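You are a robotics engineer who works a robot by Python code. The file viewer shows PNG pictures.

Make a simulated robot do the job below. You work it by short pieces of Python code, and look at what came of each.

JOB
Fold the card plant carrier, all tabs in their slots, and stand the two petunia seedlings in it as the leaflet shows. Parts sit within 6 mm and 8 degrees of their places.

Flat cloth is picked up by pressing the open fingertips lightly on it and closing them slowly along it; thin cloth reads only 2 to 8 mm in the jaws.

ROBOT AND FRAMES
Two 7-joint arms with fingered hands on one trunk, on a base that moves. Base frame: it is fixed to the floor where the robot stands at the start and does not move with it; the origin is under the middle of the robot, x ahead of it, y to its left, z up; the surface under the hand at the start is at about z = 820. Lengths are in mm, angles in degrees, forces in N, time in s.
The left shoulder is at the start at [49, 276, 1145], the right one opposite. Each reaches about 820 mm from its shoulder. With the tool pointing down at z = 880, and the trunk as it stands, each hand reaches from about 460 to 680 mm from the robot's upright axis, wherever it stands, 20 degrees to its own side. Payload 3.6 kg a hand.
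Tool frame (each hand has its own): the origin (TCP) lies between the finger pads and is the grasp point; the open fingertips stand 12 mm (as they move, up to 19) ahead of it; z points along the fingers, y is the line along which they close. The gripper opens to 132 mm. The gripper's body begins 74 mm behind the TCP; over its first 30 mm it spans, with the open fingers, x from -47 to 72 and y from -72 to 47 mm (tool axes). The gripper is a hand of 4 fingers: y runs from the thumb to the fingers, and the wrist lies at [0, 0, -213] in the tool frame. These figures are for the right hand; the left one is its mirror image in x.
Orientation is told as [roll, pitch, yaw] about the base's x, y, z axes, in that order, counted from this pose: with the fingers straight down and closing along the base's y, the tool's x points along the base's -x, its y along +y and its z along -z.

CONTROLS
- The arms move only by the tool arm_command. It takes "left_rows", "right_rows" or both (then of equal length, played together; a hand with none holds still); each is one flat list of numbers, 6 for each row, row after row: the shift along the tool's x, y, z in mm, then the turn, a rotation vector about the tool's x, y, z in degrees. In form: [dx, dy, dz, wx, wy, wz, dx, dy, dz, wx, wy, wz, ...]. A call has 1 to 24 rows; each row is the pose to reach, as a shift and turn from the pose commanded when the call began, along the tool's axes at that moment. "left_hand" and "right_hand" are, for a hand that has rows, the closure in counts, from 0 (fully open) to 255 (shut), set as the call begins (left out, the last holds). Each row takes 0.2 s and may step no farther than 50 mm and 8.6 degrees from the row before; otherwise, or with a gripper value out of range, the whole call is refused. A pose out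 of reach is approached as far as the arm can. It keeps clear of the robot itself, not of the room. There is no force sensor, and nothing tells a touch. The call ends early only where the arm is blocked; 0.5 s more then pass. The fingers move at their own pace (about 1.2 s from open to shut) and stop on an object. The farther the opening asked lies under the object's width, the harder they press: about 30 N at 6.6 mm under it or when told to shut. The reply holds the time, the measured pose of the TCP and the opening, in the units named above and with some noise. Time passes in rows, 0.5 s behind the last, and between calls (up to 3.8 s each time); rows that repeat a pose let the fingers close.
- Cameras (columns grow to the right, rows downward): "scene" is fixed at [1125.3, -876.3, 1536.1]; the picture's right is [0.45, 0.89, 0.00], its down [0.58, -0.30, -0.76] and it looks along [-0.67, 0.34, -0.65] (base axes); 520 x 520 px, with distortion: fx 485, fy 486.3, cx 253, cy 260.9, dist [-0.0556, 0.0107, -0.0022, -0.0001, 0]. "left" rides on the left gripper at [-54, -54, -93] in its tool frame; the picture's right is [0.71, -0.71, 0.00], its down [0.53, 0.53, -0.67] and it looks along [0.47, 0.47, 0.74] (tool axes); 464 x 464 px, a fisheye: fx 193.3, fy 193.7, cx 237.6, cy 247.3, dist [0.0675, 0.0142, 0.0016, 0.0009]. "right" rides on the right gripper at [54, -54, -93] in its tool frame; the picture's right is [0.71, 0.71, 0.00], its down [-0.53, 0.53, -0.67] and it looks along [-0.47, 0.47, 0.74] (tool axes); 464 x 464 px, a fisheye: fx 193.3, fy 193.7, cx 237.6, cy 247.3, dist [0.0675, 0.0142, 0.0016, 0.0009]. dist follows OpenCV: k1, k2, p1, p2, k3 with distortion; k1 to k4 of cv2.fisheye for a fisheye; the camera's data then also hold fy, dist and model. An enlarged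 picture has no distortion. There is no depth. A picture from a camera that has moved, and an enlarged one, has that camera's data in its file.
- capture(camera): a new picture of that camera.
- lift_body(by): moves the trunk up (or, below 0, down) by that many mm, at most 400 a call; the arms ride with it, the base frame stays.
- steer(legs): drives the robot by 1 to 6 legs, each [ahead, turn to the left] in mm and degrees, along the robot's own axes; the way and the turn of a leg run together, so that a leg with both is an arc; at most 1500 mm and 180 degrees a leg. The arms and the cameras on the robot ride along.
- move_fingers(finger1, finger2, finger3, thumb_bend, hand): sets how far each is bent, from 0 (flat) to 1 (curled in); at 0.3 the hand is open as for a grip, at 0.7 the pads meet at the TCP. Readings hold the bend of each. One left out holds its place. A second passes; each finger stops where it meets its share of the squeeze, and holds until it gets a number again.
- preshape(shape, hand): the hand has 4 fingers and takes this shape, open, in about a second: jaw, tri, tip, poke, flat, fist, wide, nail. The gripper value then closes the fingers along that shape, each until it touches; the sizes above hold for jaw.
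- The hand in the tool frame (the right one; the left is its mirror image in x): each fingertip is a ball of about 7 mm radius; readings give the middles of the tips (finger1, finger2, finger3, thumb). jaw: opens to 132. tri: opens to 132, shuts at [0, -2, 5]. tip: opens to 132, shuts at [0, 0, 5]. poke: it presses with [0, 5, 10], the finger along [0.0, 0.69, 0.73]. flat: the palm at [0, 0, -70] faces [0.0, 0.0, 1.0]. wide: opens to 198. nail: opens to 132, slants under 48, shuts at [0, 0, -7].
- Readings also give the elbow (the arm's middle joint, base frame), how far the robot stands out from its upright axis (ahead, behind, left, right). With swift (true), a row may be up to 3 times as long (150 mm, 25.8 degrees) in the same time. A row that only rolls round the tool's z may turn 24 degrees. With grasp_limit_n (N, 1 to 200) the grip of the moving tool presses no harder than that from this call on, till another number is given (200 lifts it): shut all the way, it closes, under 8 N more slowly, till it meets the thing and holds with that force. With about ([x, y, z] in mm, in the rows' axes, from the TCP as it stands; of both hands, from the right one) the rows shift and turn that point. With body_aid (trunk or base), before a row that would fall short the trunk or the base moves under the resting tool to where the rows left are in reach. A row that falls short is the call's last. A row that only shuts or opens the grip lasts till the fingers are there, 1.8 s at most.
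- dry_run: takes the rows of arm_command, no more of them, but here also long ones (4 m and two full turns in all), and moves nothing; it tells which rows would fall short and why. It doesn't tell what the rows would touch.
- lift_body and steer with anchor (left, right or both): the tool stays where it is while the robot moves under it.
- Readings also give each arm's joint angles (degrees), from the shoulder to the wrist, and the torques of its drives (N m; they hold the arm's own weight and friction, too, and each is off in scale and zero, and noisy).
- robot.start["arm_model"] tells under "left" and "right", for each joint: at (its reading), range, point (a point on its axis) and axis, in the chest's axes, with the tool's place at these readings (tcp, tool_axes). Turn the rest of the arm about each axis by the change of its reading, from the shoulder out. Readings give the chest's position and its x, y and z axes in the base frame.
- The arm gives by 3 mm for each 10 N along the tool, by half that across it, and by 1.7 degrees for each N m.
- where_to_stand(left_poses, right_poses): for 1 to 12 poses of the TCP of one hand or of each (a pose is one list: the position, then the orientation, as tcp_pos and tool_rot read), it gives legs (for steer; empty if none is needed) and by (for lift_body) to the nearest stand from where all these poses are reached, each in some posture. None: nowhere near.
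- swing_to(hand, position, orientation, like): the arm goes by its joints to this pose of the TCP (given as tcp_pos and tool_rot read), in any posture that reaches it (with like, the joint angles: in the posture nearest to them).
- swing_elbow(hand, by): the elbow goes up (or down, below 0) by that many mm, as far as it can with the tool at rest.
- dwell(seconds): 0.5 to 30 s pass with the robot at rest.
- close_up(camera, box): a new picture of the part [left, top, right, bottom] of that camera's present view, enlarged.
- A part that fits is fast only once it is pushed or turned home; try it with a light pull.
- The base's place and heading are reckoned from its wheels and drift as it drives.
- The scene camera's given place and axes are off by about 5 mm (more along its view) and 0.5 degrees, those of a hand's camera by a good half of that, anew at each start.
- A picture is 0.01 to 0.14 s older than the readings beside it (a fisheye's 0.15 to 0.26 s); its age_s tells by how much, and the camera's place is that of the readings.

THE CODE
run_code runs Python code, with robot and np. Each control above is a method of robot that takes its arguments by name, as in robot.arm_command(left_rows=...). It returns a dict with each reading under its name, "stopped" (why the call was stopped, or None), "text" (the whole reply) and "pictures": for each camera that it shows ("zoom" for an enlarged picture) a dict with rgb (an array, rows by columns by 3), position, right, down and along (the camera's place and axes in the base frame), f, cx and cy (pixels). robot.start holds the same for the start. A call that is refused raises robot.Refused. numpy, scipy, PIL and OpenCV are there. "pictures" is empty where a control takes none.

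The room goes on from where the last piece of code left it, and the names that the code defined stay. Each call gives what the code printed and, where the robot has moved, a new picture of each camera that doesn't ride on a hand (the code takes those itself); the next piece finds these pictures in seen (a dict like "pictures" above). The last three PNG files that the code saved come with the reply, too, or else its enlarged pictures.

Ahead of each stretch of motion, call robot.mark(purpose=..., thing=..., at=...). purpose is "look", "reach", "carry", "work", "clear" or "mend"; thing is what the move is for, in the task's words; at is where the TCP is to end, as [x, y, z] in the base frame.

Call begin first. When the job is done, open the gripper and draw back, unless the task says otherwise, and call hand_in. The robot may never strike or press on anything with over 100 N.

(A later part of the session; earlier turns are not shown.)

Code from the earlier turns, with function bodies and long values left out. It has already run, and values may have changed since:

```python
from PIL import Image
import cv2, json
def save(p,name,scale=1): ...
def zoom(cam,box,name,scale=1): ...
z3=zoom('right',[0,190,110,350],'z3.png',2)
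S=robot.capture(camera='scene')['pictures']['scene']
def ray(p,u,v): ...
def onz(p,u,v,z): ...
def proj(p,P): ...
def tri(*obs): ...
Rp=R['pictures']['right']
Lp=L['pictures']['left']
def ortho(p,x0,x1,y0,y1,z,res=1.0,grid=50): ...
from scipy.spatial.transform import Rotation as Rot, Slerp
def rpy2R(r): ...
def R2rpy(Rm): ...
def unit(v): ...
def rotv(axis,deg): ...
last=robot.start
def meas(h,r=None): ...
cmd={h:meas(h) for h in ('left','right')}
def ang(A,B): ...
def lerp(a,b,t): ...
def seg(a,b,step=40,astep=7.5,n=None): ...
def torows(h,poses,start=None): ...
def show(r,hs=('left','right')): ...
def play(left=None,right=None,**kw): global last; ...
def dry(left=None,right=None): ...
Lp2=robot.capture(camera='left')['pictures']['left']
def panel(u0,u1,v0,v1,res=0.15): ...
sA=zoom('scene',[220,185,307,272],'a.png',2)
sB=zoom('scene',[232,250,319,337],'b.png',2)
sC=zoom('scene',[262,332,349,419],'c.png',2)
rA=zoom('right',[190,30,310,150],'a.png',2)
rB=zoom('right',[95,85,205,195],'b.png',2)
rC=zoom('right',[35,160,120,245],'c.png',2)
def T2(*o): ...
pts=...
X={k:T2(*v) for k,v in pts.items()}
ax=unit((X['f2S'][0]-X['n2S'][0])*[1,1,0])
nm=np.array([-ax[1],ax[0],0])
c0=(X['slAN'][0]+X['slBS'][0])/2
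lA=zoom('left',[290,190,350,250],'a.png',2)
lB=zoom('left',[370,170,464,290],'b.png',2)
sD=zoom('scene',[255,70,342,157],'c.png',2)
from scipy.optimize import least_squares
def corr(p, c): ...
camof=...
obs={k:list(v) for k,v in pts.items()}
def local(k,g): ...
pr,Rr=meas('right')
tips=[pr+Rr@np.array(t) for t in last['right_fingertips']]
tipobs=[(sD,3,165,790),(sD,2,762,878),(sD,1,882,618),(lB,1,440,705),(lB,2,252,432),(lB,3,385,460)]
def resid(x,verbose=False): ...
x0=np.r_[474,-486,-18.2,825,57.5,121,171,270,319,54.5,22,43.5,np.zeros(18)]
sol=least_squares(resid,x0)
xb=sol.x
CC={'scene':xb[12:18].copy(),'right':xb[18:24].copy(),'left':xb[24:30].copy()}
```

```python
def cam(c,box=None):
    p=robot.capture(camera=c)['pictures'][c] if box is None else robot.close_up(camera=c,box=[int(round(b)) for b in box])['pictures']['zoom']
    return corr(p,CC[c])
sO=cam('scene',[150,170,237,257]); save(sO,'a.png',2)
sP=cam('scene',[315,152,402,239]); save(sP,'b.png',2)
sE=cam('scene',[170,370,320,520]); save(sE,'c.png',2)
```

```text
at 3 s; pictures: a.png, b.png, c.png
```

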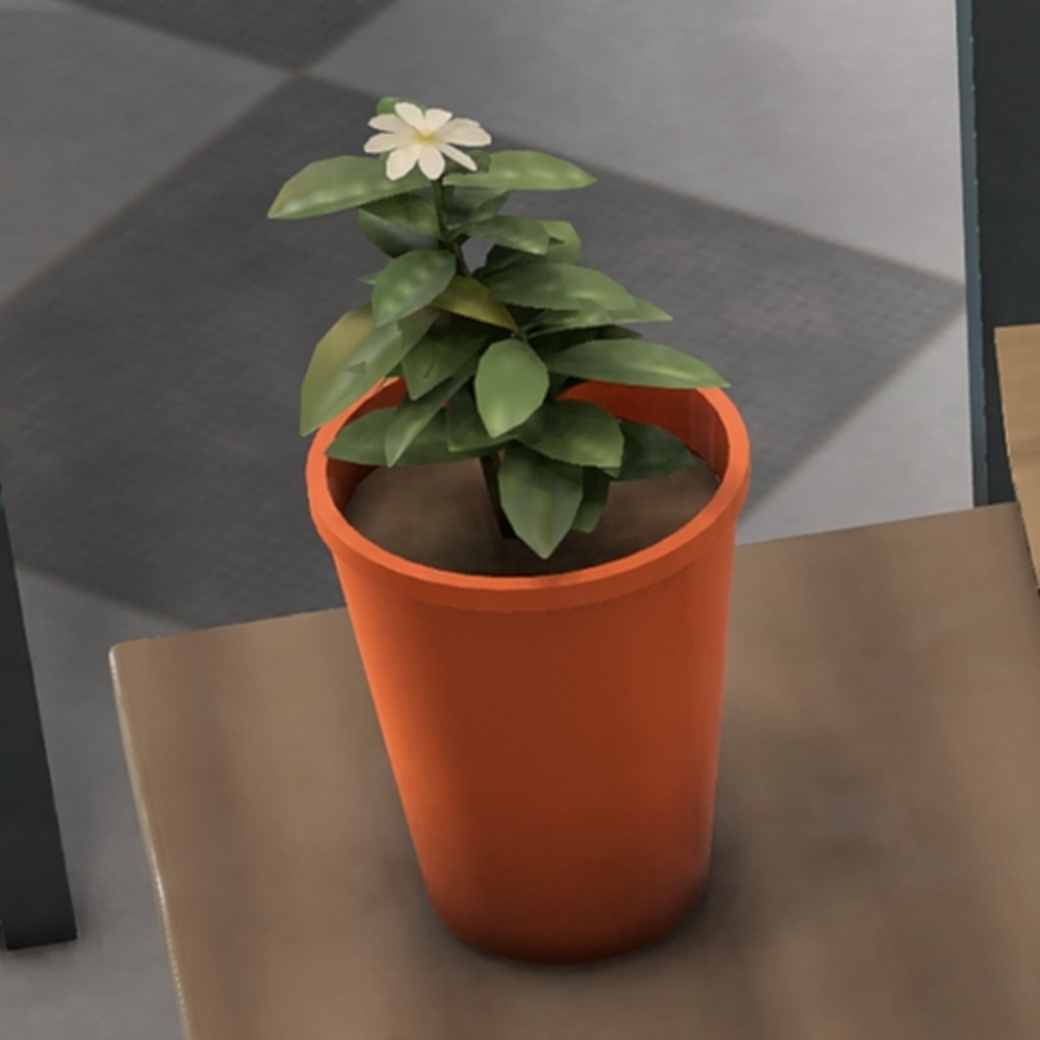

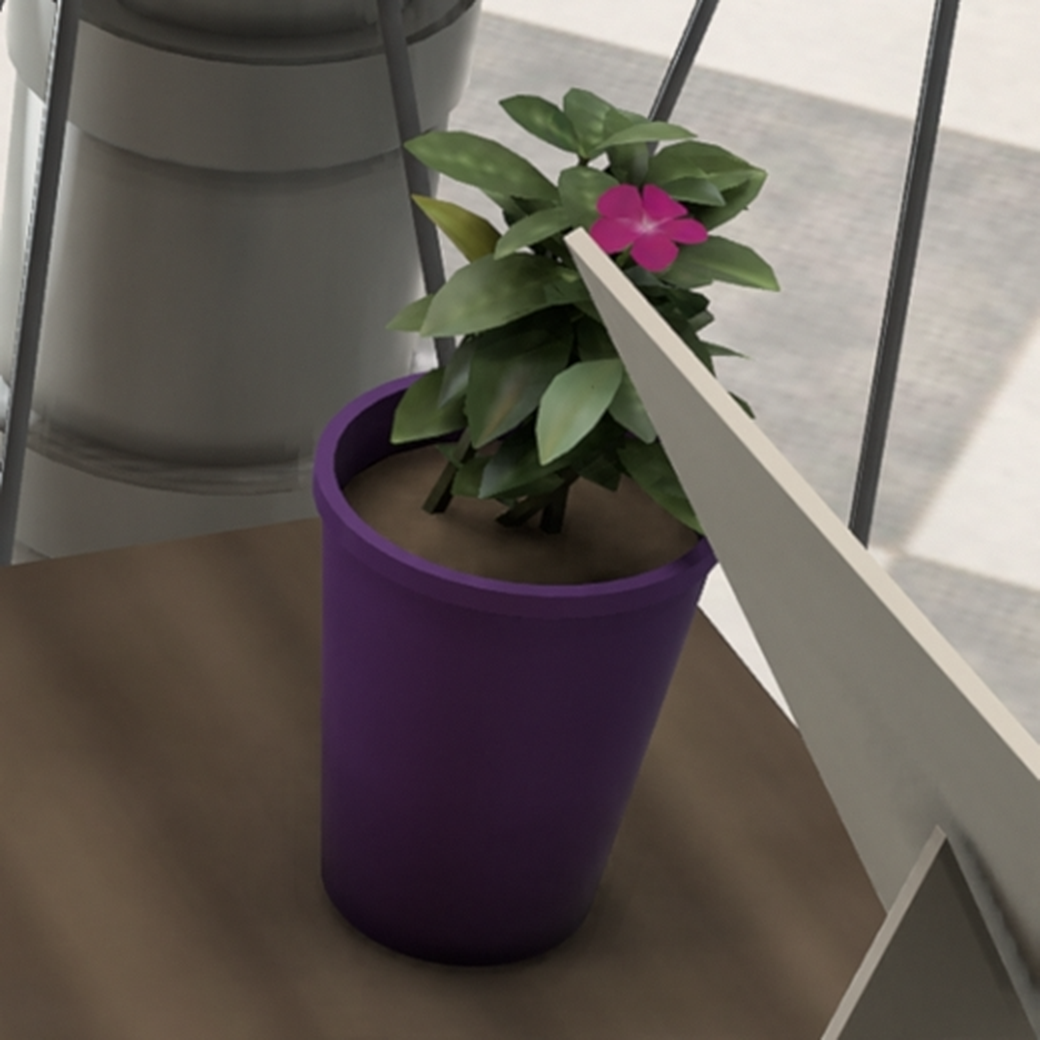

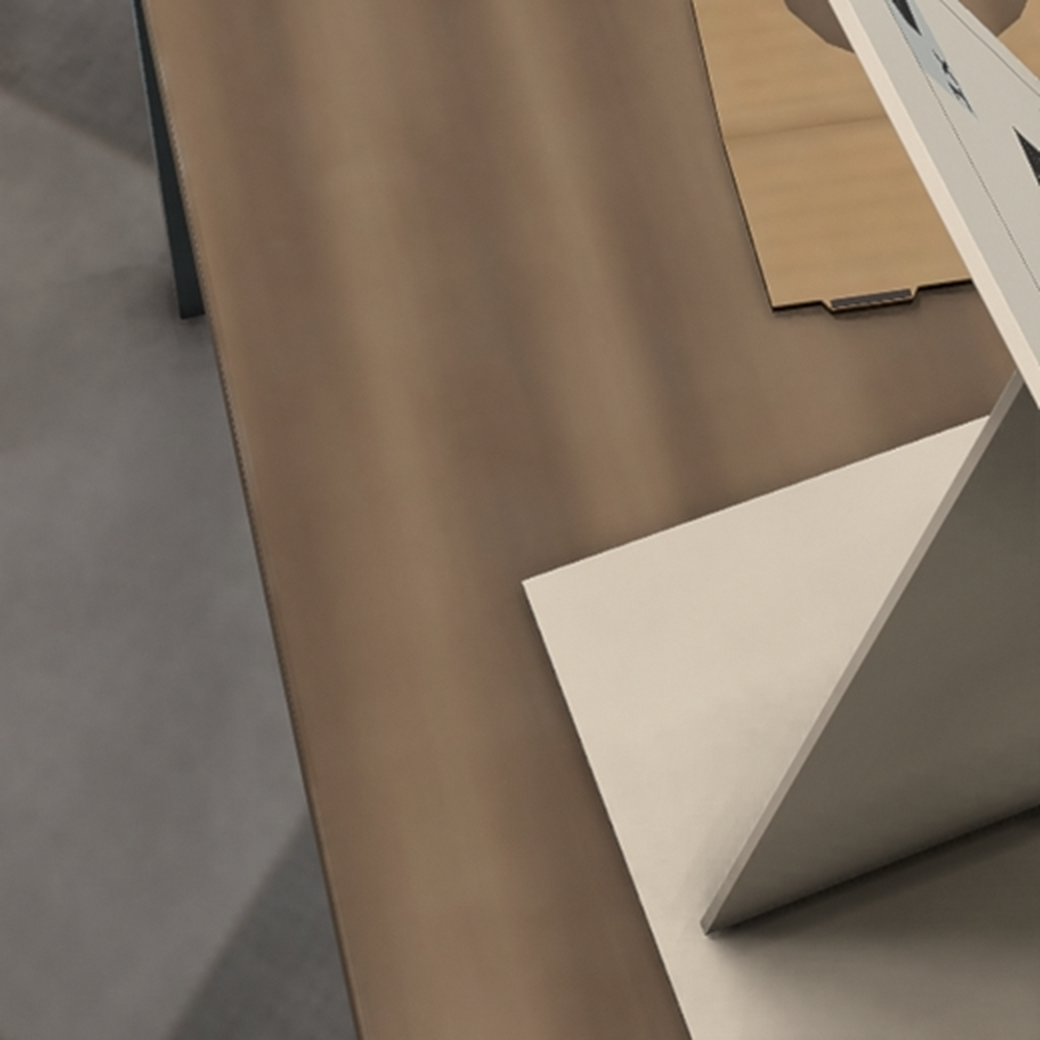

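```python
def O2(p,u,v,z): return onz(p,(u-.5)/2,(v-.5)/2,z)
ZT=820.
corner=O2(sO,109,646,ZT); e1=O2(sO,186,1039,ZT); e2=O2(sE,357,1039,ZT); e3=O2(sE,205,300,ZT)
w1=O2(sO,1015,503,ZT); w2=O2(sP,310,519,ZT)
print(corner,e1,e3,e2,w1,w2)
eu=unit(e2-corner); ev=np.array([-eu[1],eu[0],0]); print('table heading',np.degrees(np.arctan2(eu[1],eu[0])))
def tf(P): d=np.array(P)-corner; return np.array([d@eu,d@ev,d[2]])
print('west edge',tf(w1),tf(w2),'north',tf(O2(sP,795,730,ZT)))
print('small leaflet base',tf(O2(sE,523,581,823)),tf(O2(sE,990,415,823)),tf(O2(sE,690,1039,823)))
Sc=corr(S,CC['scene']); print('big base',tf(onz(Sc,328,281,823)),tf(onz(Sc,432,465,823)))
print('big top',tf([545,-360,1088]),'blank centre',tf([xb[0],xb[1],823]))
Rc_=corr(Rp,CC['right'])
print('small top',tf(tri((corr(sC,CC['scene']),82,39),(corr(Lp2,CC['left']),608/2,163/2))[0]))
def fitpot(p,rim,bot,x0):
    def f(x):
        r=[]
        for u,v in rim: P=O2(p,u,v,ZT+x[2]); r.append(np.hypot(P[0]-x[0],P[1]-x[1])-x[3])
        for u,v in bot: P=O2(p,u,v,ZT); r.append(np.hypot(P[0]-x[0],P[1]-x[1])-x[4])
        return r
    s=least_squares(f,x0); return s.x,np.array(s.fun)
po,e=fitpot(sO,[(306,470),(318,430),(345,402),(385,378),(715,392),(745,430),(750,460),(722,520),(640,570),(530,588),(420,577),(340,530)],[(428,895),(450,932),(500,957),(560,964),(620,956),(680,926),(708,885)],[272,-587,100,42,28]); print(po,e,tf([po[0],po[1],ZT]))
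pp,e=fitpot(sP,[(313,470),(325,430),(360,395),(420,371),(330,520),(400,568),(480,592),(570,599),(660,586)],[(322,880),(345,922),(400,955),(470,966),(530,957),(580,925)],[385,-220,100,42,28]); print(pp,e,tf([pp[0],pp[1],ZT]))
for p,pc,uv in ((sO,po,(427,135)),(sP,pp,(645,228)),(sP,pp,(585,90))):
    o,d=ray(p,uv[0]/2,uv[1]/2); t=((pc[:2]-o[:2])@d[:2])/(d[:2]@d[:2]); print('plant',o+d*t)
print('purple flower',tri((sP,322,114),(Rc_,497/2,557/2)))
print('white flower',tri((sO,213,67),(corr(lB,CC['left']),111,205)))
print('hole r',[np.linalg.norm(O2(corr(sA,CC['scene']),*a,823)-O2(corr(sA,CC['scene']),*b,823))/2 for a,b in (((307,392),(654,386)),((470,288),(485,492)))])
hc=(O2(corr(sA,CC['scene']),470,288,823)+O2(corr(sA,CC['scene']),485,492,823))/2; print('hole along',(hc-[xb[0],xb[1],823])@ax)
```

```text
[ 177.03 -646.21  820.  ] [ 300.79 -673.42  820.  ] [ 699.39 -758.11  820.  ] [ 869.35 -794.5   820.  ] [ 216.51 -460.23  820.  ] [ 276.27 -179.35  820.  ]
table heading -12.08925400842911
west edge [ -0.35 190.12   0.  ] [ -0.74 477.29   0.  ] north [100.28 545.01   0.  ]
small leaflet base [624.35  56.52   3.  ] [613.74 172.42   3.  ] [726.77  65.22   3.  ]
big base [297.31 321.29   3.  ] [716.38 324.9    3.  ]
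big top [299.87 356.93 268.  ] blank centre [261.97 220.72   3.  ]
small top [623.43  97.16 265.46]
[ 287.98 -590.42   97.71   40.13   27.67] [ 0.6   0.92  0.37 -0.58 -0.93 -0.07  0.29  0.93  0.82 -0.58 -0.55 -1.22  0.05  0.31  0.06 -0.21  0.03  0.07 -0.3 ] [96.8  77.79  0.  ]
[ 400.61 -230.74   98.14   40.85   26.83] [-0.54 -0.86 -0.12  0.66  0.78  0.42 -0.18 -0.45  0.28 -0.05  0.09  0.39 -0.15 -0.41  0.13] [131.6  453.08   0.  ]
plant [ 284.21 -602.01  988.17]
plant [ 410.23 -220.26  976.02]
plant [ 400.06 -231.35 1002.62]
purple flower (array([ 423.59, -233.38,  985.99]), [0.8, 0.8])
white flower (array([ 296.49, -606.08,  995.85]), [0.4, 0.4])
hole r [np.float64(35.804405581195944), np.float64(35.46554823594647)]
hole along -221.1029597819277
at 3 s; pictures: none, as the robot has not moved
```

```python
AM=robot.start['arm_model']
def fk(h,q,full=False):
    m=AM[h]; Rm=np.eye(3); t=np.zeros(3); Ps=[]
    for i in range(7):
        a=unit(m['axis'][i]); p=np.array(m['point'][i]); Ps.append(Rm@p+t)
        Ri=Rot.from_rotvec(a*np.radians(q[i]-m['at'][i])).as_matrix()
        t=Rm@(p-Ri@p)+t; Rm=Rm@Ri
    out=Rm@np.array(m['tcp'])+t, Rm@np.array(m['tool_axes']).T
    return out+(Ps,) if full else out
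Cax=np.array(last['chest axes']).T; Cp=np.array(last['chest position'])
p,Rm=fk('left',last['left_joint angles']); print(Cp+Cax@p,R2rpy(Cax@Rm),last['left_tcp_pos'],last['left_tool_rot'])
def ik(h,P,Rt,q0,dz=0,wreg=0.02,elb=None,lim=True):
    # P,Rt in the robot's own frame (x ahead)
    rg=np.array(AM[h]['range']); 
    if not lim: rg=rg.copy(); rg[6]=[-720,720]
    def f(q):
        p,Rm,Ps=fk(h,q,True); p=Cp+[0,0,dz]+Cax@p; Rm=Cax@Rm
        r=np.r_[p-P,300*Rot.from_matrix(Rt.T@Rm).as_rotvec(),wreg*(q-q0)]
        if elb is not None: r=np.r_[r,0.05*((Cp+Cax@Ps[3])[2]+dz-elb)]
        return r
    s=least_squares(f,np.clip(q0,rg[:,0]+.1,rg[:,1]-.1),bounds=(rg[:,0],rg[:,1]))
    return s.x,np.linalg.norm(s.fun[:6]),Cp+[0,0,dz]+Cax@fk(h,s.x,True)[2][3]
A1,LW,LT,LF=121.7,50.0,99.4,48.3
def chain(t1,t2,t3,g=24.):
    # (outward, up) of crease 2, crease 3, grip point, flap end; hinge plane at 0
    d=lambda a: np.array([np.cos(np.radians(a)),np.sin(np.radians(a))])
    c1=np.array([A1,0.]); c2=c1+LW*d(t1); c3=c2+LT*d(t1+t2)
    return c2,c3,c3+g*d(t1+t2+t3),c3+LF*d(t1+t2+t3)
stages=[(0,0,a) for a in (0,45,90)]+[(0,a,90) for a in (45,90)]+[(a,90,90) for a in (45,90)]
np.set_printoptions(precision=0)
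for D in (540,600):
  for elb in (900,1000,1100):
    for sy in (1,):
        Rs=np.stack([np.cross([0,0,sy],[1,0,0]),[0,0,sy],[1,0,0]],1).astype(float)
        q=np.array([20,30,-20,90,0,20,0.]); print('D',D,'elbow',elb,'sy',sy)
        for st in stages:
            g=chain(*st)[2]; P=np.array([D-22,g[0],821.5+g[1]])
            q,e,el=ik('left',P,rotv([1,0,0],sum(st))@Rs,q,elb=elb,lim=False)
            print('  ',st,q,round(e,1),el)
np.set_printoptions(precision=1)
```

```text
[ 604.45  -40.76 1094.78] [-68.97 -22.44  21.47] [606.5, -41.3, 1092.4] [-69.0, -22.4, 21.5]
D 540 elbow 900 sy 1
   (0, 0, 0) [ -5.   5.  -3. 105. -16.  -8.  20.] 0.0 [ 16. 308. 812.]
   (0, 0, 45) [ 11.  44. -43. 109. -58. -47.  53.] 0.0 [ 98. 483. 893.]
   (0, 0, 90) [ 15.  46. -48. 111. -56. -53.   8.] 0.0 [118. 485. 901.]
   (0, 45, 90) [ 21.  43. -49. 120. -45. -62. -51.] 0.0 [151. 470. 902.]
   (0, 90, 90) [ 33.  34. -59. 117. -44. -74. -99.] 0.0 [207. 419. 901.]
   (45, 90, 90) [  41.   23.  -68.  108.  -45.  -82. -141.] 0.0 [245. 353. 901.]
   (90, 90, 90) [  45.   14.  -78.   91.  -47.  -84. -174.] 0.0 [256. 303. 901.]
D 540 elbow 1000 sy 1
   (0, 0, 0) [ 40.  57. -85. 107. -52. -73. 123.] 0.0 [203. 510. 987.]
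   (0, 0, 45) [ 44.  58. -88. 110. -49. -75.  77.] 0.0 [ 214.  510. 1001.]
   (0, 0, 90) [ 46.  57. -89. 111. -47. -78.  30.] 0.0 [ 225.  501. 1001.]
   (0, 45, 90) [ 48.  54. -81. 121. -39. -81. -29.] 0.0 [ 238.  491. 1002.]
   (0, 90, 90) [ 57.  42. -87. 118. -34. -92. -77.] 0.0 [ 290.  426. 1001.]
   (45, 90, 90) [  64.   27.  -92.  108.  -28.  -99. -119.] 0.0 [ 323.  344. 1001.]
   (90, 90, 90) [  70.   14. -105.   91.  -21. -100. -150.] 0.0 [ 330.  267. 1000.]
D 540 elbow 1100 sy 1
   (0, 0, 0) [  74.   47. -131.  106.  -33.  -96.  147.] 0.1 [ 310.  438. 1073.]
   (0, 0, 45) [  82.   42. -140.  109.  -26. -100.  108.] 0.0 [ 331.  407. 1101.]
   (0, 0, 90) [  83.   41. -139.  111.  -24. -101.   61.] 0.0 [ 336.  398. 1104.]
   (0, 45, 90) [  78.   50. -118.  121.  -27.  -97.   -5.] 0.0 [ 316.  438. 1105.]
   (0, 90, 90) [  82.   37. -115.  118.  -17. -104.  -53.] 0.0 [ 345.  370. 1102.]
   (45, 90, 90) [  87.   21. -116.  107.   -6. -107.  -93.] 0.0 [ 359.  281. 1101.]
   (90, 90, 90) [  94.   -1. -133.   90.   14. -102. -118.] 0.0 [ 338.  164. 1098.]
D 600 elbow 900 sy 1
   (0, 0, 0) [  5.   4.  -0.  94. -14.  -8.  18.] 0.0 [ 76. 305. 814.]
   (0, 0, 45) [ 19.  41. -42.  98. -56. -43.  55.] 0.0 [142. 464. 893.]
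   (0, 0, 90) [ 22.  42. -47. 100. -53. -47.   9.] 0.0 [157. 465. 901.]
   (0, 45, 90) [ 27.  39. -45. 109. -42. -55. -52.] 0.0 [181. 448. 902.]
   (0, 90, 90) [ 35.  30. -53. 106. -42. -65. -99.] 0.0 [223. 399. 901.]
   (45, 90, 90) [  41.   20.  -60.   96.  -44.  -71. -141.] 0.0 [251. 336. 901.]
   (90, 90, 90) [  45.   11.  -69.   79.  -49.  -72. -173.] 0.0 [257. 286. 901.]
D 600 elbow 1000 sy 1
   (0, 0, 0) [ 45.  53. -83.  96. -49. -66. 126.] 0.0 [229. 489. 988.]
   (0, 0, 45) [ 48.  54. -86.  99. -46. -68.  79.] 0.0 [ 237.  490. 1001.]
   (0, 0, 90) [ 49.  53. -86. 100. -44. -70.  32.] 0.0 [ 245.  483. 1001.]
   (0, 45, 90) [ 50.  51. -77. 110. -36. -72. -28.] 0.0 [ 254.  475. 1002.]
   (0, 90, 90) [ 58.  40. -81. 107. -31. -81. -77.] 0.0 [ 295.  417. 1001.]
   (45, 90, 90) [  64.   27.  -87.   97.  -28.  -87. -119.] 0.0 [ 323.  341. 1001.]
   (90, 90, 90) [  69.   13. -101.   79.  -22.  -88. -150.] 0.0 [ 330.  266. 1000.]
D 600 elbow 1100 sy 1
   (0, 0, 0) [  75.   45. -128.   95.  -30.  -85.  150.] 0.1 [ 317.  426. 1075.]
   (0, 0, 45) [  82.   42. -136.   98.  -25.  -89.  109.] 0.0 [ 332.  404. 1101.]
   (0, 0, 90) [  82.   41. -134.  100.  -23.  -89.   61.] 0.0 [ 335.  399. 1103.]
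   (0, 45, 90) [  78.   49. -113.  109.  -25.  -86.   -4.] 0.0 [ 318.  433. 1105.]
   (0, 90, 90) [  82.   38. -111.  107.  -17.  -91.  -53.] 0.0 [ 345.  373. 1102.]
   (45, 90, 90) [  87.   22. -114.   97.   -7.  -95.  -94.] 0.0 [ 359.  287. 1101.]
   (90, 90, 90) [  94.   -1. -135.   78.   14.  -90. -119.] 0.0 [ 339.  167. 1097.]
at 3 s; pictures: none, as the robot has not moved
```

```python
def T(u,v,z=0.): return corner+eu*u+ev*v+np.array([0,0,z-corner[2]])
def orthoT(p,u0,u1,v0,v1,z,res=1.0,grid=50):
    U,V=np.meshgrid(np.arange(u0,u1,res),np.arange(v1,v0,-res))
    P=T(0,0,z)+U.reshape(-1,1)*eu+V.reshape(-1,1)*ev
    m=proj(p,P); back=((P-p['position'])@p['along'])<(0 if p.get('model')!='fisheye' else -1e9)
    if p.get('model')=='radial':
        c=(P-p['position']); back|=(c@p['along'])/np.linalg.norm(c,axis=1)<0.7
    m[back]=-100
    m=m.reshape(U.shape+(2,)).astype(np.float32)
    im=np.ascontiguousarray(cv2.remap(np.asarray(p['rgb']).astype(np.uint8),m[...,0],m[...,1],cv2.INTER_CUBIC))
    if grid:
        for v in np.arange(np.ceil(v0/grid)*grid,v1,grid):
            r=int(round((v1-v)/res)); cv2.putText(im,str(int(v)),(2,r+4),0,0.35,(255,255,0),1)
            for u in np.arange(np.ceil(u0/grid)*grid,u1,grid): cv2.circle(im,(int(round((u-u0)/res)),r),1,(0,255,255),-1)
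        for u in np.arange(np.ceil(u0/grid)*grid,u1,grid): cv2.putText(im,str(int(u)),(int((u-u0)/res)-12,12),0,0.35,(255,255,0),1)
    return im
ims=[orthoT(p,-1600,1600,-2000,1400,0,5,400) for p in (Sc,corr(z3,CC['right']),corr(Lp,CC['left']),corr(Lp2,CC['left']))]
Image.fromarray(np.vstack([np.hstack(ims[:2]),np.hstack(ims[2:])])).save('a.png')
rb=cam('right',[280,50,420,190]); save(rb,'b.png',2)
print('counter corner',tf(O2(lB,118,110,900)),tf(O2(lB,212,42,900)),tf(O2(lB,927,850,900)))
print('robot',tf([0,0,0]))
```

```text
counter corner [ 315.6 -856.    80. ] [  324.1 -1681.1    80. ] [-880.3 -832.3   80. ]
robot [-308.4  594.8 -820. ]
at 3 s; pictures: a.png, b.png
```

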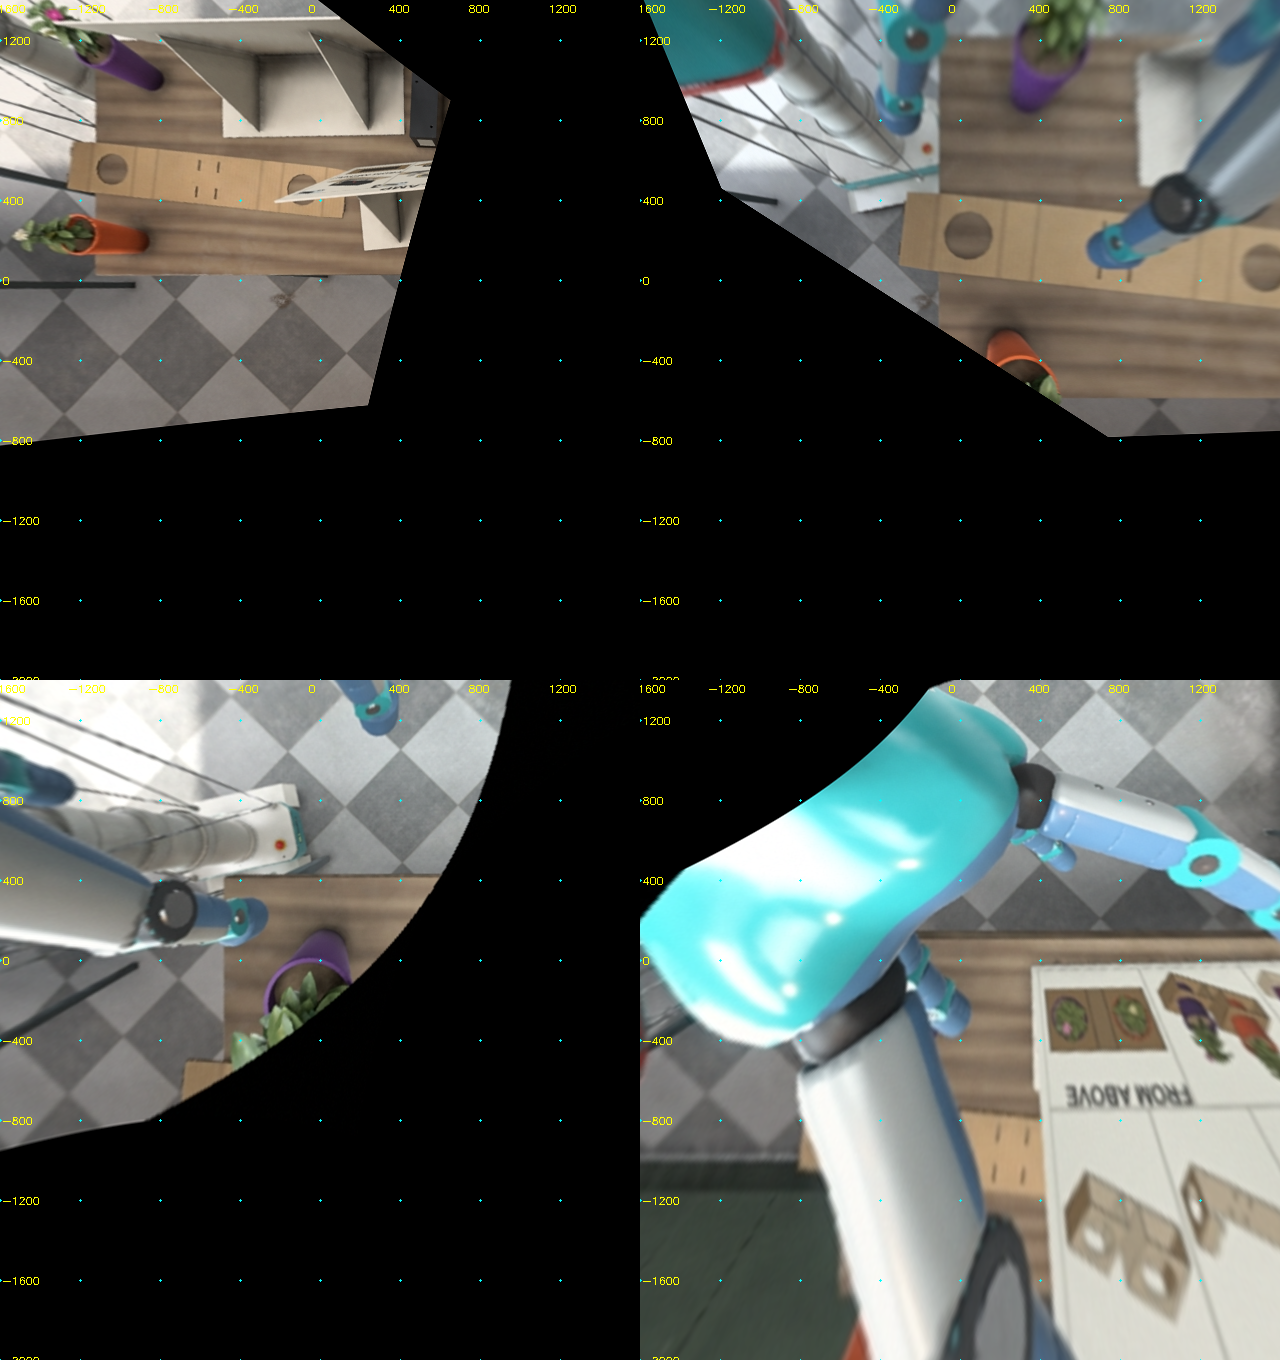

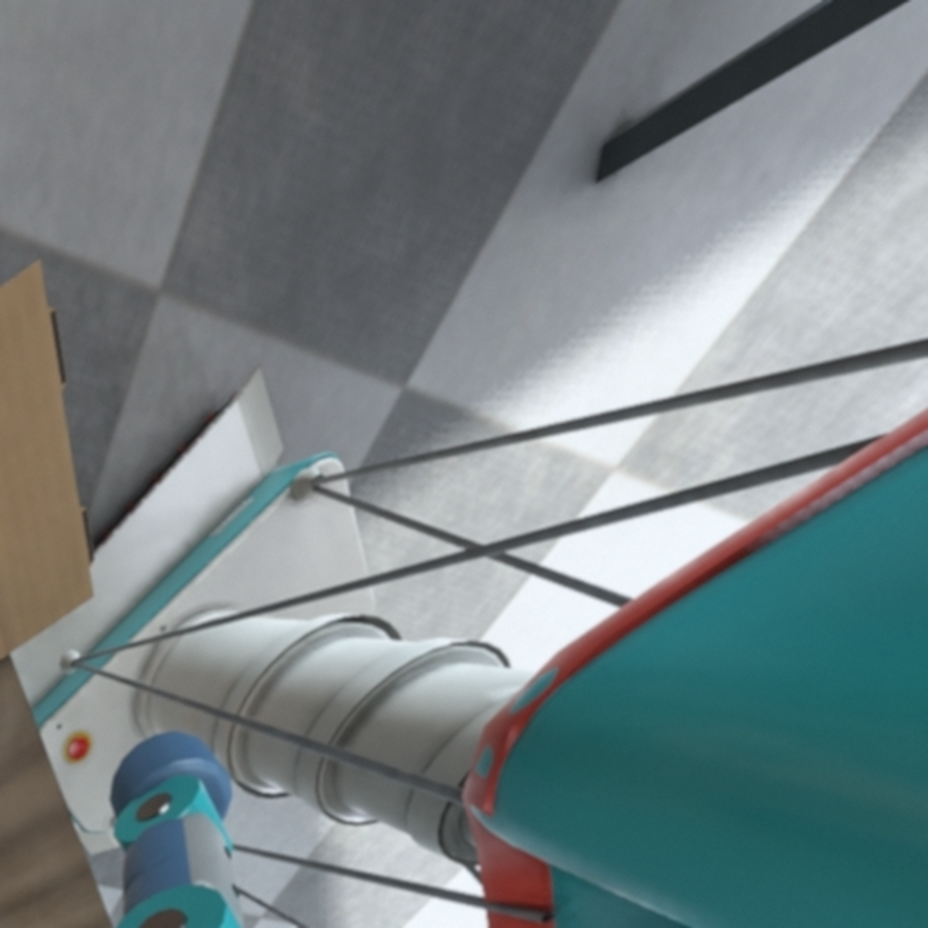

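```python
def side(yup=1): return np.stack([np.cross([0,0,yup],[1,0,0]),[0,0,yup],[1,0,0]],1).astype(float)
Rd=rpy2R([0,0,0])
for y in (-20,-100,-200):
    ps=[(np.array([450,y,950.]),Rd)]+[(np.array([x,y,835.]),Rd) for x in (550,600,650,600,550,500,450,420,390,360,330)]
    print('y',y); dry(right=ps)
for h,s in (('left',1),('right',-1)):
  for D in (580,):
    ps=[(np.array([D-80,s*296,900.]),side())]
    for st in stages:
        g=chain(*st)[2]; ps.append((np.array([D-22,s*g[0],821.5+g[1]]),rotv([1,0,0],s*sum(st))@side()))
    print(h,D); dry(**{h:ps})
```

```text
y -20
right hand would fall short: row 2, 3, 4, 5, 6, 7 (row 2: the arm would meet the other arm; short by 94.0 mm and 0.0 degrees; another posture of the arm reaches the last pose; with body_aid the robot looks for a place from which the rows are in reach)
right fingertips at the last pose, as now bent (base frame): [[257.0, -20.0, 832.0], [329.0, 52.0, 832.0], [401.0, -20.0, 832.0], [329.0, -93.0, 832.0]]
y -100
right hand would fall short: row 2, 3, 4, 5, 6 (row 2: the arm would meet the other arm; short by 60.0 mm and 0.0 degrees; another posture of the arm reaches the last pose; with body_aid the robot looks for a place from which the rows are in reach)
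right fingertips at the last pose, as now bent (base frame): [[257.0, -100.0, 832.0], [329.0, -28.0, 832.0], [401.0, -100.0, 832.0], [329.0, -173.0, 831.0]]
y -200
right hand would fall short: row 4 (row 4: the arm is stretched; short by 8.0 mm and 0.0 degrees; another posture of the arm reaches the last pose; with body_aid the robot looks for a place from which the rows are in reach)
right fingertips at the last pose, as now bent (base frame): [[257.0, -200.0, 831.0], [329.0, -128.0, 831.0], [401.0, -200.0, 831.0], [328.0, -273.0, 831.0]]
left 580
left hand would fall short: row 1, 2, 3 (row 1: joint 3, 7 at its end (1 is at the shoulder); short by 93.0 mm and 34.0 degrees; another posture of the arm reaches the last pose; with body_aid the robot looks for a place from which the rows are in reach)
left fingertips at the last pose, as now bent (base frame): [[562.0, 22.0, 921.0], [562.0, 95.0, 848.0], [562.0, 22.0, 775.0], [562.0, -51.0, 848.0]]
right 580
every row is in reach
right fingertips at the last pose, as now bent (base frame): [[562.0, -23.0, 921.0], [562.0, -95.0, 849.0], [562.0, -23.0, 777.0], [562.0, 50.0, 849.0]]
at 3 s; pictures: scene
```

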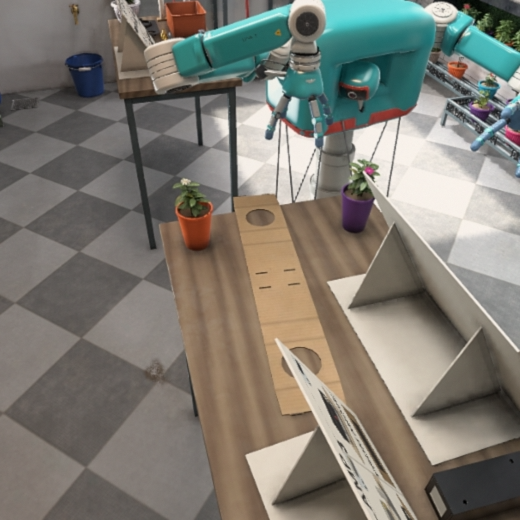

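```python
def potR(head,beta,camup=True):
    # tool pointing along heading (deg, robot frame), beta below level, closing axis level
    Rm=rpy2R([0,-(90-beta),0])
    if not camup: Rm=Rm@rotv([0,0,1],180)
    return rotv([0,0,1],head)@Rm
print(potR(0,35))
np.set_printoptions(precision=0)
for yup in (1,-1):
  for q in (np.array([60,50,-100,95,-40,-80,130.]),np.array([60,50,-100,95,140,80,130.]),np.array([60,50,-100,95,140,-80,130.]),np.array([60,50,-100,95,-40,80,130.])):
    qq,e,el=ik('right',np.array([558,-296,821.5]),side(yup),q,elb=1020,lim=False); print('R start',yup,qq,round(e,1),el)
for yaw in (-90,-45,0,45,90):
    qq,e,el=ik('right',np.array([590,-50,840]),rpy2R([0,0,yaw]),np.array(last['right_joint angles']),elb=1150); print('R down',yaw,qq,round(e,1),el)
for cu in (True,False):
  for P,hd in (((480,200,1130),-25),((461,178,904),-25),((598,85,904),0)):
    qq,e,el=ik('left',np.array(P,float),potR(hd,35,cu),np.array([70,40,-80,100,0,-50,0.]),elb=1080,lim=False); print('L pot',cu,P,qq,round(e,1),el)
np.set_printoptions(precision=1)
```

```text
[[-0.6  0.   0.8]
 [ 0.   1.   0. ]
 [-0.8  0.  -0.6]]
R start 1 [  54.   54. -100.  100.  -45.  -76.  132.] 0.0 [ 254. -485. 1021.]
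R start 1 [  57.   54. -103.  100.  137.   77.  -46.] 0.0 [ 261. -482. 1027.]
R start 1 [  56.   54. -102.  100.  -44.  -77.  133.] 0.0 [ 259. -483. 1025.]
R start 1 [ 53.  55. -97. 100. -46. -74. 131.] 0.0 [ 248. -488. 1015.]
R start -1 [  57.   54. -103.  100.  -43.  -77.  -46.] 0.0 [ 261. -481. 1027.]
R start -1 [  54.   54. -100.  100.  135.   76.  132.] 0.0 [ 254. -485. 1021.]
R start -1 [ 53.  55. -97. 100. 134.  74. 131.] 0.0 [ 248. -488. 1015.]
R start -1 [  94.   19. -147.  100. -164.   98.  166.] 96.4 [ 362. -271. 1124.]
R down -90 [  96.    8. -111.   31.  124.  -72.   36.] 0.2 [ 351. -195. 1128.]
R down -45 [  95.    8. -110.   31.  123.  -72.   -8.] 0.2 [ 351. -196. 1127.]
R down 0 [  95.    8. -109.   32.  122.  -72.  -53.] 0.2 [ 351. -197. 1127.]
R down 45 [  95.    8. -108.   32.  121.  -72.  -98.] 0.2 [ 352. -198. 1126.]
R down 90 [  95.    8. -107.   32.  120.  -73. -143.] 0.2 [ 352. -198. 1125.]
L pot True (480, 200, 1130) [ 58.  58. -18. 131.  61. -88. 133.] 0.0 [ 264.  498. 1079.]
L pot True (461, 178, 904) [ 55.  67. -70. 136.  16. -58. 165.] 0.0 [ 229.  527. 1075.]
L pot True (598, 85, 904) [  77.   34.  -81.   98.   23.  -76. -177.] 0.0 [ 347.  358. 1086.]
L pot False (480, 200, 1130) [ 58.  58. -18. 131.  62. -88. -46.] 0.0 [ 262.  501. 1083.]
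L pot False (461, 178, 904) [ 57.  68. -73. 136.  16. -57. -13.] 0.0 [ 232.  527. 1082.]
L pot False (598, 85, 904) [ 76.  34. -80.  98.  23. -76.   2.] 0.0 [ 345.  358. 1080.]
at 3 s; pictures: none, as the robot has not moved
```

```python
Pl=np.array([440,190,1125.]); Rl=potR(-45,35,False)
ql,e,el=ik('left',Pl,Rl,np.array([70,50,-40,125,50,-80,-30.]),elb=1170); print(ql,e,el)
robot.mark(purpose='reach',thing='orange petunia seedling',at=[float(x) for x in Pl])
r=robot.swing_to(hand='left',position=[float(x) for x in Pl],orientation=[float(x) for x in R2rpy(Rl)],like=[float(x) for x in ql]); last=r
cmd['left']=(Pl,Rl); show(r)
Pr=np.array([470,-150,1075.]); Rr=rpy2R([0,0,-45])
robot.mark(purpose='reach',thing='card blank',at=[float(x) for x in Pr])
r=play(right=seg(cmd['right'],(Pr,Rr)),right_hand=105)
r=robot.preshape(shape='tip',hand='left'); last=r
print(r['text'])
```

```text
[ 62.5  83.2 -32.8 132.6  86.7 -53.3 -62.7] 0.015442982949416631 [ 184.4  558.4 1168.5]
t 8.2 stopped None
left [ 440.2  191.4 1126.2] [  0.   55.1 134.8] err [0.2 1.4 1.2] 0.2 gap 132.1 q [ 61.5  82.6 -30.7 132.5  87.2 -54.5 -63.1]
right [ 327.4 -354.6 1074.8] [0.  0.1 0.1] err [-1.2 -0.3 -1. ] 0.1 gap 131.8 q [  62.    88.5  -27.   124.6  113.7 -109.1  -32.5]
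t 10.6 stopped None
right [ 470.6 -150.8 1077.2] [  0.    0.2 -44.8] err [ 0.6 -0.8  2.2] 0.3 gap 77.5 q [  97.3   48.3  -64.1   90.9  103.7 -102.9   20.7]
clock: 11.5
left_tcp_pos: [440.5, 191.0, 1126.1]
left_tool_rot: [0.0, 55.1, 134.8]
left_finger_gap: 132.1
left_shape: tip
left_bend: [0.07, 0.3, 0.07, 0.25]
left_fingertips: [[-94.8, -0.4, -8.4], [0.1, 72.6, 4.6], [94.8, -0.1, -8.3], [0.3, -73.0, 4.9]]
left_joint angles: [61.9, 82.9, -31.6, 132.6, 87.0, -53.9, -62.9]
left_joint torques: [6.84, 5.86, 5.98, -2.97, -0.12, 0.5, 0.01]
left_elbow: [184.0, 558.0, 1163.5]
right_tcp_pos: [470.7, -150.9, 1077.2]
right_tool_rot: [0.0, 0.2, -44.8]
right_finger_gap: 77.5
right_shape: jaw
right_bend: [0.47, 0.47, 0.47, 0.46]
right_fingertips: [[45.0, 0.6, 5.2], [0.5, 44.9, 5.5], [-45.1, 0.0, 6.1], [0.1, -45.8, 4.8]]
right_joint angles: [97.3, 48.3, -64.1, 90.9, 103.7, -102.9, 20.7]
right_joint torques: [12.51, 3.9, 5.35, -1.36, 0.1, -0.06, 0.02]
right_elbow: [328.1, -394.0, 1222.4]
trunk travel left (down, up): [-400.0, 276.0]
robot x, y, heading: [0.6, -1.7, 0.3]
stands out: [524.0, 250.0, 625.0, 461.0]
chest position: [9.9, -1.2, 1122.3]
chest axes: [[0.9992, 0.0, -0.0391], [0.0, 1.0, 0.0], [0.0391, 0.0, 0.9992]]
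at 12 s; pictures: scene
```

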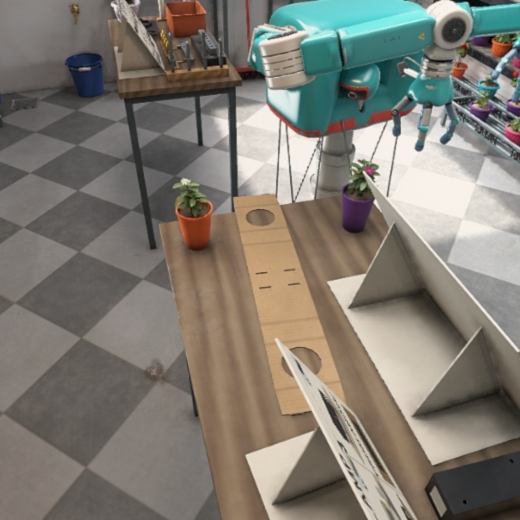

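```python
TH=np.degrees(np.arctan2(eu[1],eu[0]))
def simlegs(legs,s):
    out=[np.array(s,float)]
    for d,a in legs:
        for i in range(40):
            x,y,h=out[-1]; hm=np.radians(h+a/80)
            out.append(np.array([x+d/40*np.cos(hm),y+d/40*np.sin(hm),h+a/40]))
    return np.array(out)
s0=np.r_[tf([0.6,-1.7,0])[:2],0.3-TH]
def mk(p): return [[-110,-90-s0[2]],[p[0],0],[390,90],[p[1],0],[190,90]]
goal=np.array([240,-385.])
sol=least_squares(lambda p:simlegs(mk(p),s0)[-1][:2]-goal,[900,250]); legs=[[round(float(a),1),round(float(b),1)] for a,b in mk(sol.x)]
tr=simlegs(legs,s0); print(legs,tr[::40])
def sweep(pt):
    h=np.radians(tr[:,2]); return np.stack([tr[:,0]+pt[0]*np.cos(h)-pt[1]*np.sin(h),tr[:,1]+pt[0]*np.sin(h)+pt[1]*np.cos(h)],1)
def dbox(P,u0,u1,v0,v1): return np.hypot(np.maximum(0,np.maximum(u0-P[:,0],P[:,0]-u1)),np.maximum(0,np.maximum(v0-P[:,1],P[:,1]-v1))).min()
body=np.vstack([sweep((a,b)) for a in (-250,0,250) for b in (-230,230)])
print('base to table',dbox(body,0,2000,0,545),'other table',dbox(body,-2000,-905,-60,420),'cabinet',dbox(body,-2000,350,-2000,-950))
for n,pt in dict(Lhand=(440,190),Lelb=(184,558),Rhand=(470,-150),Relb=(328,-394)).items():
    P=sweep(pt); print(n,'big leaflet',round(dbox(P,297,720,320,510)),'small',round(dbox(P,612,1050,56,250)),'purple',round(dbox(P,132,132,453,453)),'orange',round(dbox(P,97,97,78,78)),'v min',round(P[:,1].min()),'u min',round(P[:,0].min()))
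```

```text
[[-110.0, -102.4], [911.1, 0.0], [390.0, 90.0], [253.0, 0.0], [190.0, 90.0]] [[-307.5  593.3   12.4]
 [-382.3  653.4  -90. ]
 [-382.4 -257.7  -90. ]
 [-134.2 -506.    -0. ]
 [ 118.8 -506.1   -0. ]
 [ 239.8 -385.2   90. ]]
base to table 13.975434337269704 other table 245.25536484441392 cabinet 133.98664616159704
Lhand big leaflet 176 small 216 purple 38 orange 19 v min -702 u min -193
Lelb big leaflet 105 small 309 purple 44 orange 12 v min -442 u min -318
Rhand big leaflet 119 small 119 purple 21 orange 196 v min -874 u min -533
Relb big leaflet 204 small 113 purple 178 orange 150 v min -979 u min -776
at 12 s; pictures: none, as the robot has not moved
```

```python
def mk(p): return [[-150,-90-s0[2]],[p[0],0],[390,90],[p[1],0],[190,90]]
goal=np.array([240,-400.])
sol=least_squares(lambda p:simlegs(mk(p),s0)[-1][:2]-goal,[900,250]); legs=[[round(float(a),1),round(float(b),1)] for a,b in mk(sol.x)]
print(legs)
robot.mark(purpose='reach',thing='card blank and orange petunia seedling',at=[float(x) for x in T(390,70,1077)])
r=robot.steer(legs=legs); last=r; print(r['text'])
for h in ('left','right'): cmd[h]=meas(h)
xy=r['robot x, y, heading']; print(tf([xy[0],xy[1],0]),xy[2]-TH)
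Lq=cam('left'); Rq=cam('right'); save(Lq,'l.png',2); save(Rq,'r.png',2)
```

```text
[[-150.0, -102.4], [947.9, 0.0], [390.0, 90.0], [280.2, 0.0], [190.0, 90.0]]
clock: 31.0
left_tcp_pos: [348.3, -644.0, 1126.6]
left_tool_rot: [0.1, 54.9, -148.4]
left_finger_gap: 131.6
left_shape: tip
left_bend: [0.06, 0.3, 0.06, 0.3]
left_fingertips: [[-95.4, 0.3, -8.8], [0.1, 72.6, 4.6], [95.9, -0.2, -9.2], [0.3, -73.0, 4.9]]
left_joint angles: [61.6, 83.2, -31.3, 132.3, 87.8, -53.9, -63.6]
left_joint torques: [6.31, 6.46, 6.3, -2.96, -0.01, 0.37, 0.06]
left_elbow: [-70.9, -809.7, 1165.0]
right_tcp_pos: [686.9, -693.7, 1077.5]
right_tool_rot: [0.3, 0.1, 31.7]
right_finger_gap: 77.5
right_shape: jaw
right_bend: [0.47, 0.47, 0.47, 0.46]
right_fingertips: [[45.0, 0.6, 5.2], [0.5, 44.9, 5.5], [-45.1, 0.0, 6.1], [0.1, -45.8, 4.8]]
right_joint angles: [98.2, 48.6, -65.3, 91.1, 104.3, -101.9, 20.9]
right_joint torques: [12.72, 2.51, 5.66, -1.14, 0.14, 0.07, -0.04]
right_elbow: [890.4, -887.5, 1226.1]
trunk travel left (down, up): [-400.0, 276.0]
robot x, y, heading: [434.8, -1112.6, 76.9]
stands out: [523.0, 250.0, 623.0, 463.0]
chest position: [436.3, -1107.1, 1122.0]
chest axes: [[0.2281, 0.9729, -0.0382], [-0.9736, 0.2284, 0.0025], [0.0111, 0.0366, 0.9993]]
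cut short: leg 3
[ 349.7 -402.1 -820. ] 88.98925400842911
at 31 s; pictures: scene, l.png, r.png
```

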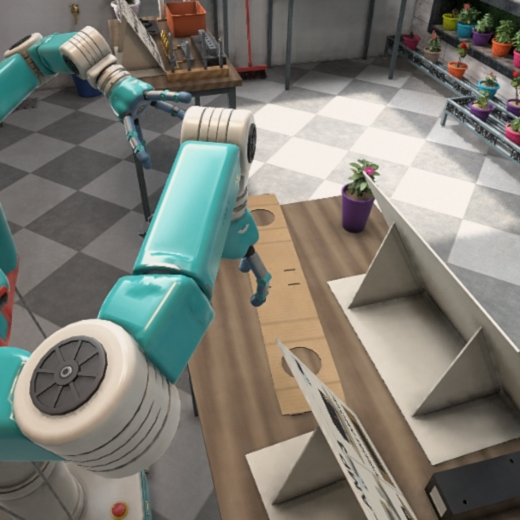

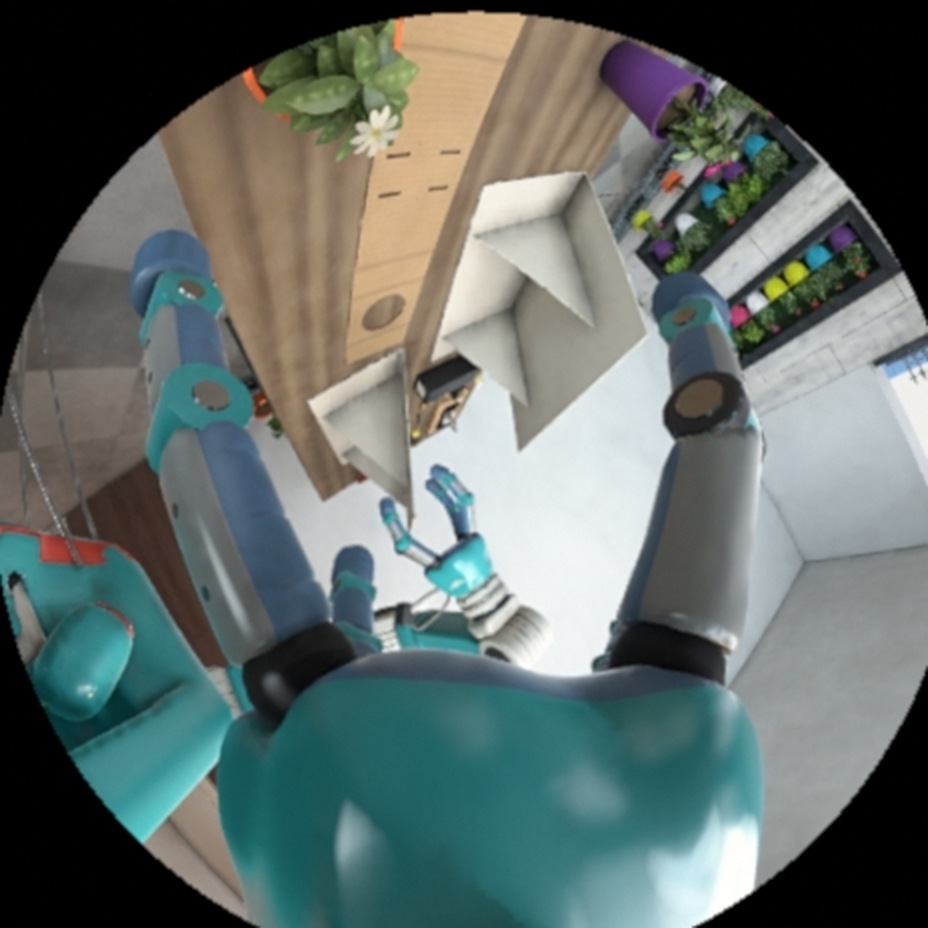

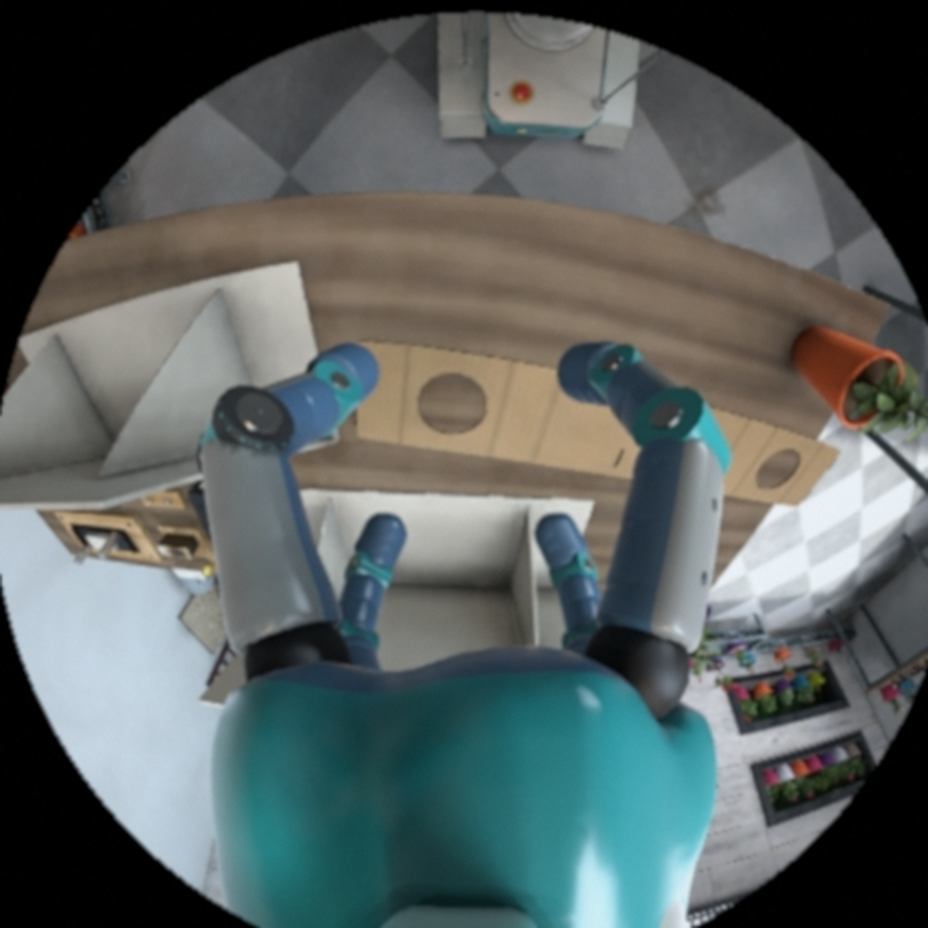

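```python
print(r['stopped'], seen['scene']['position'], seen['scene']['along'])
qa=cam('left',[165,50,255,140]); save(qa,'a.png',2)
qb=cam('right',[170,150,290,250]); save(qb,'b.png',2)
qc=cam('right',[345,140,455,260]); save(qc,'c.png',2)
```

```text
None [1125.3 -876.3 1536.1] [-0.7  0.3 -0.7]
at 31 s; pictures: a.png, b.png, c.png
```

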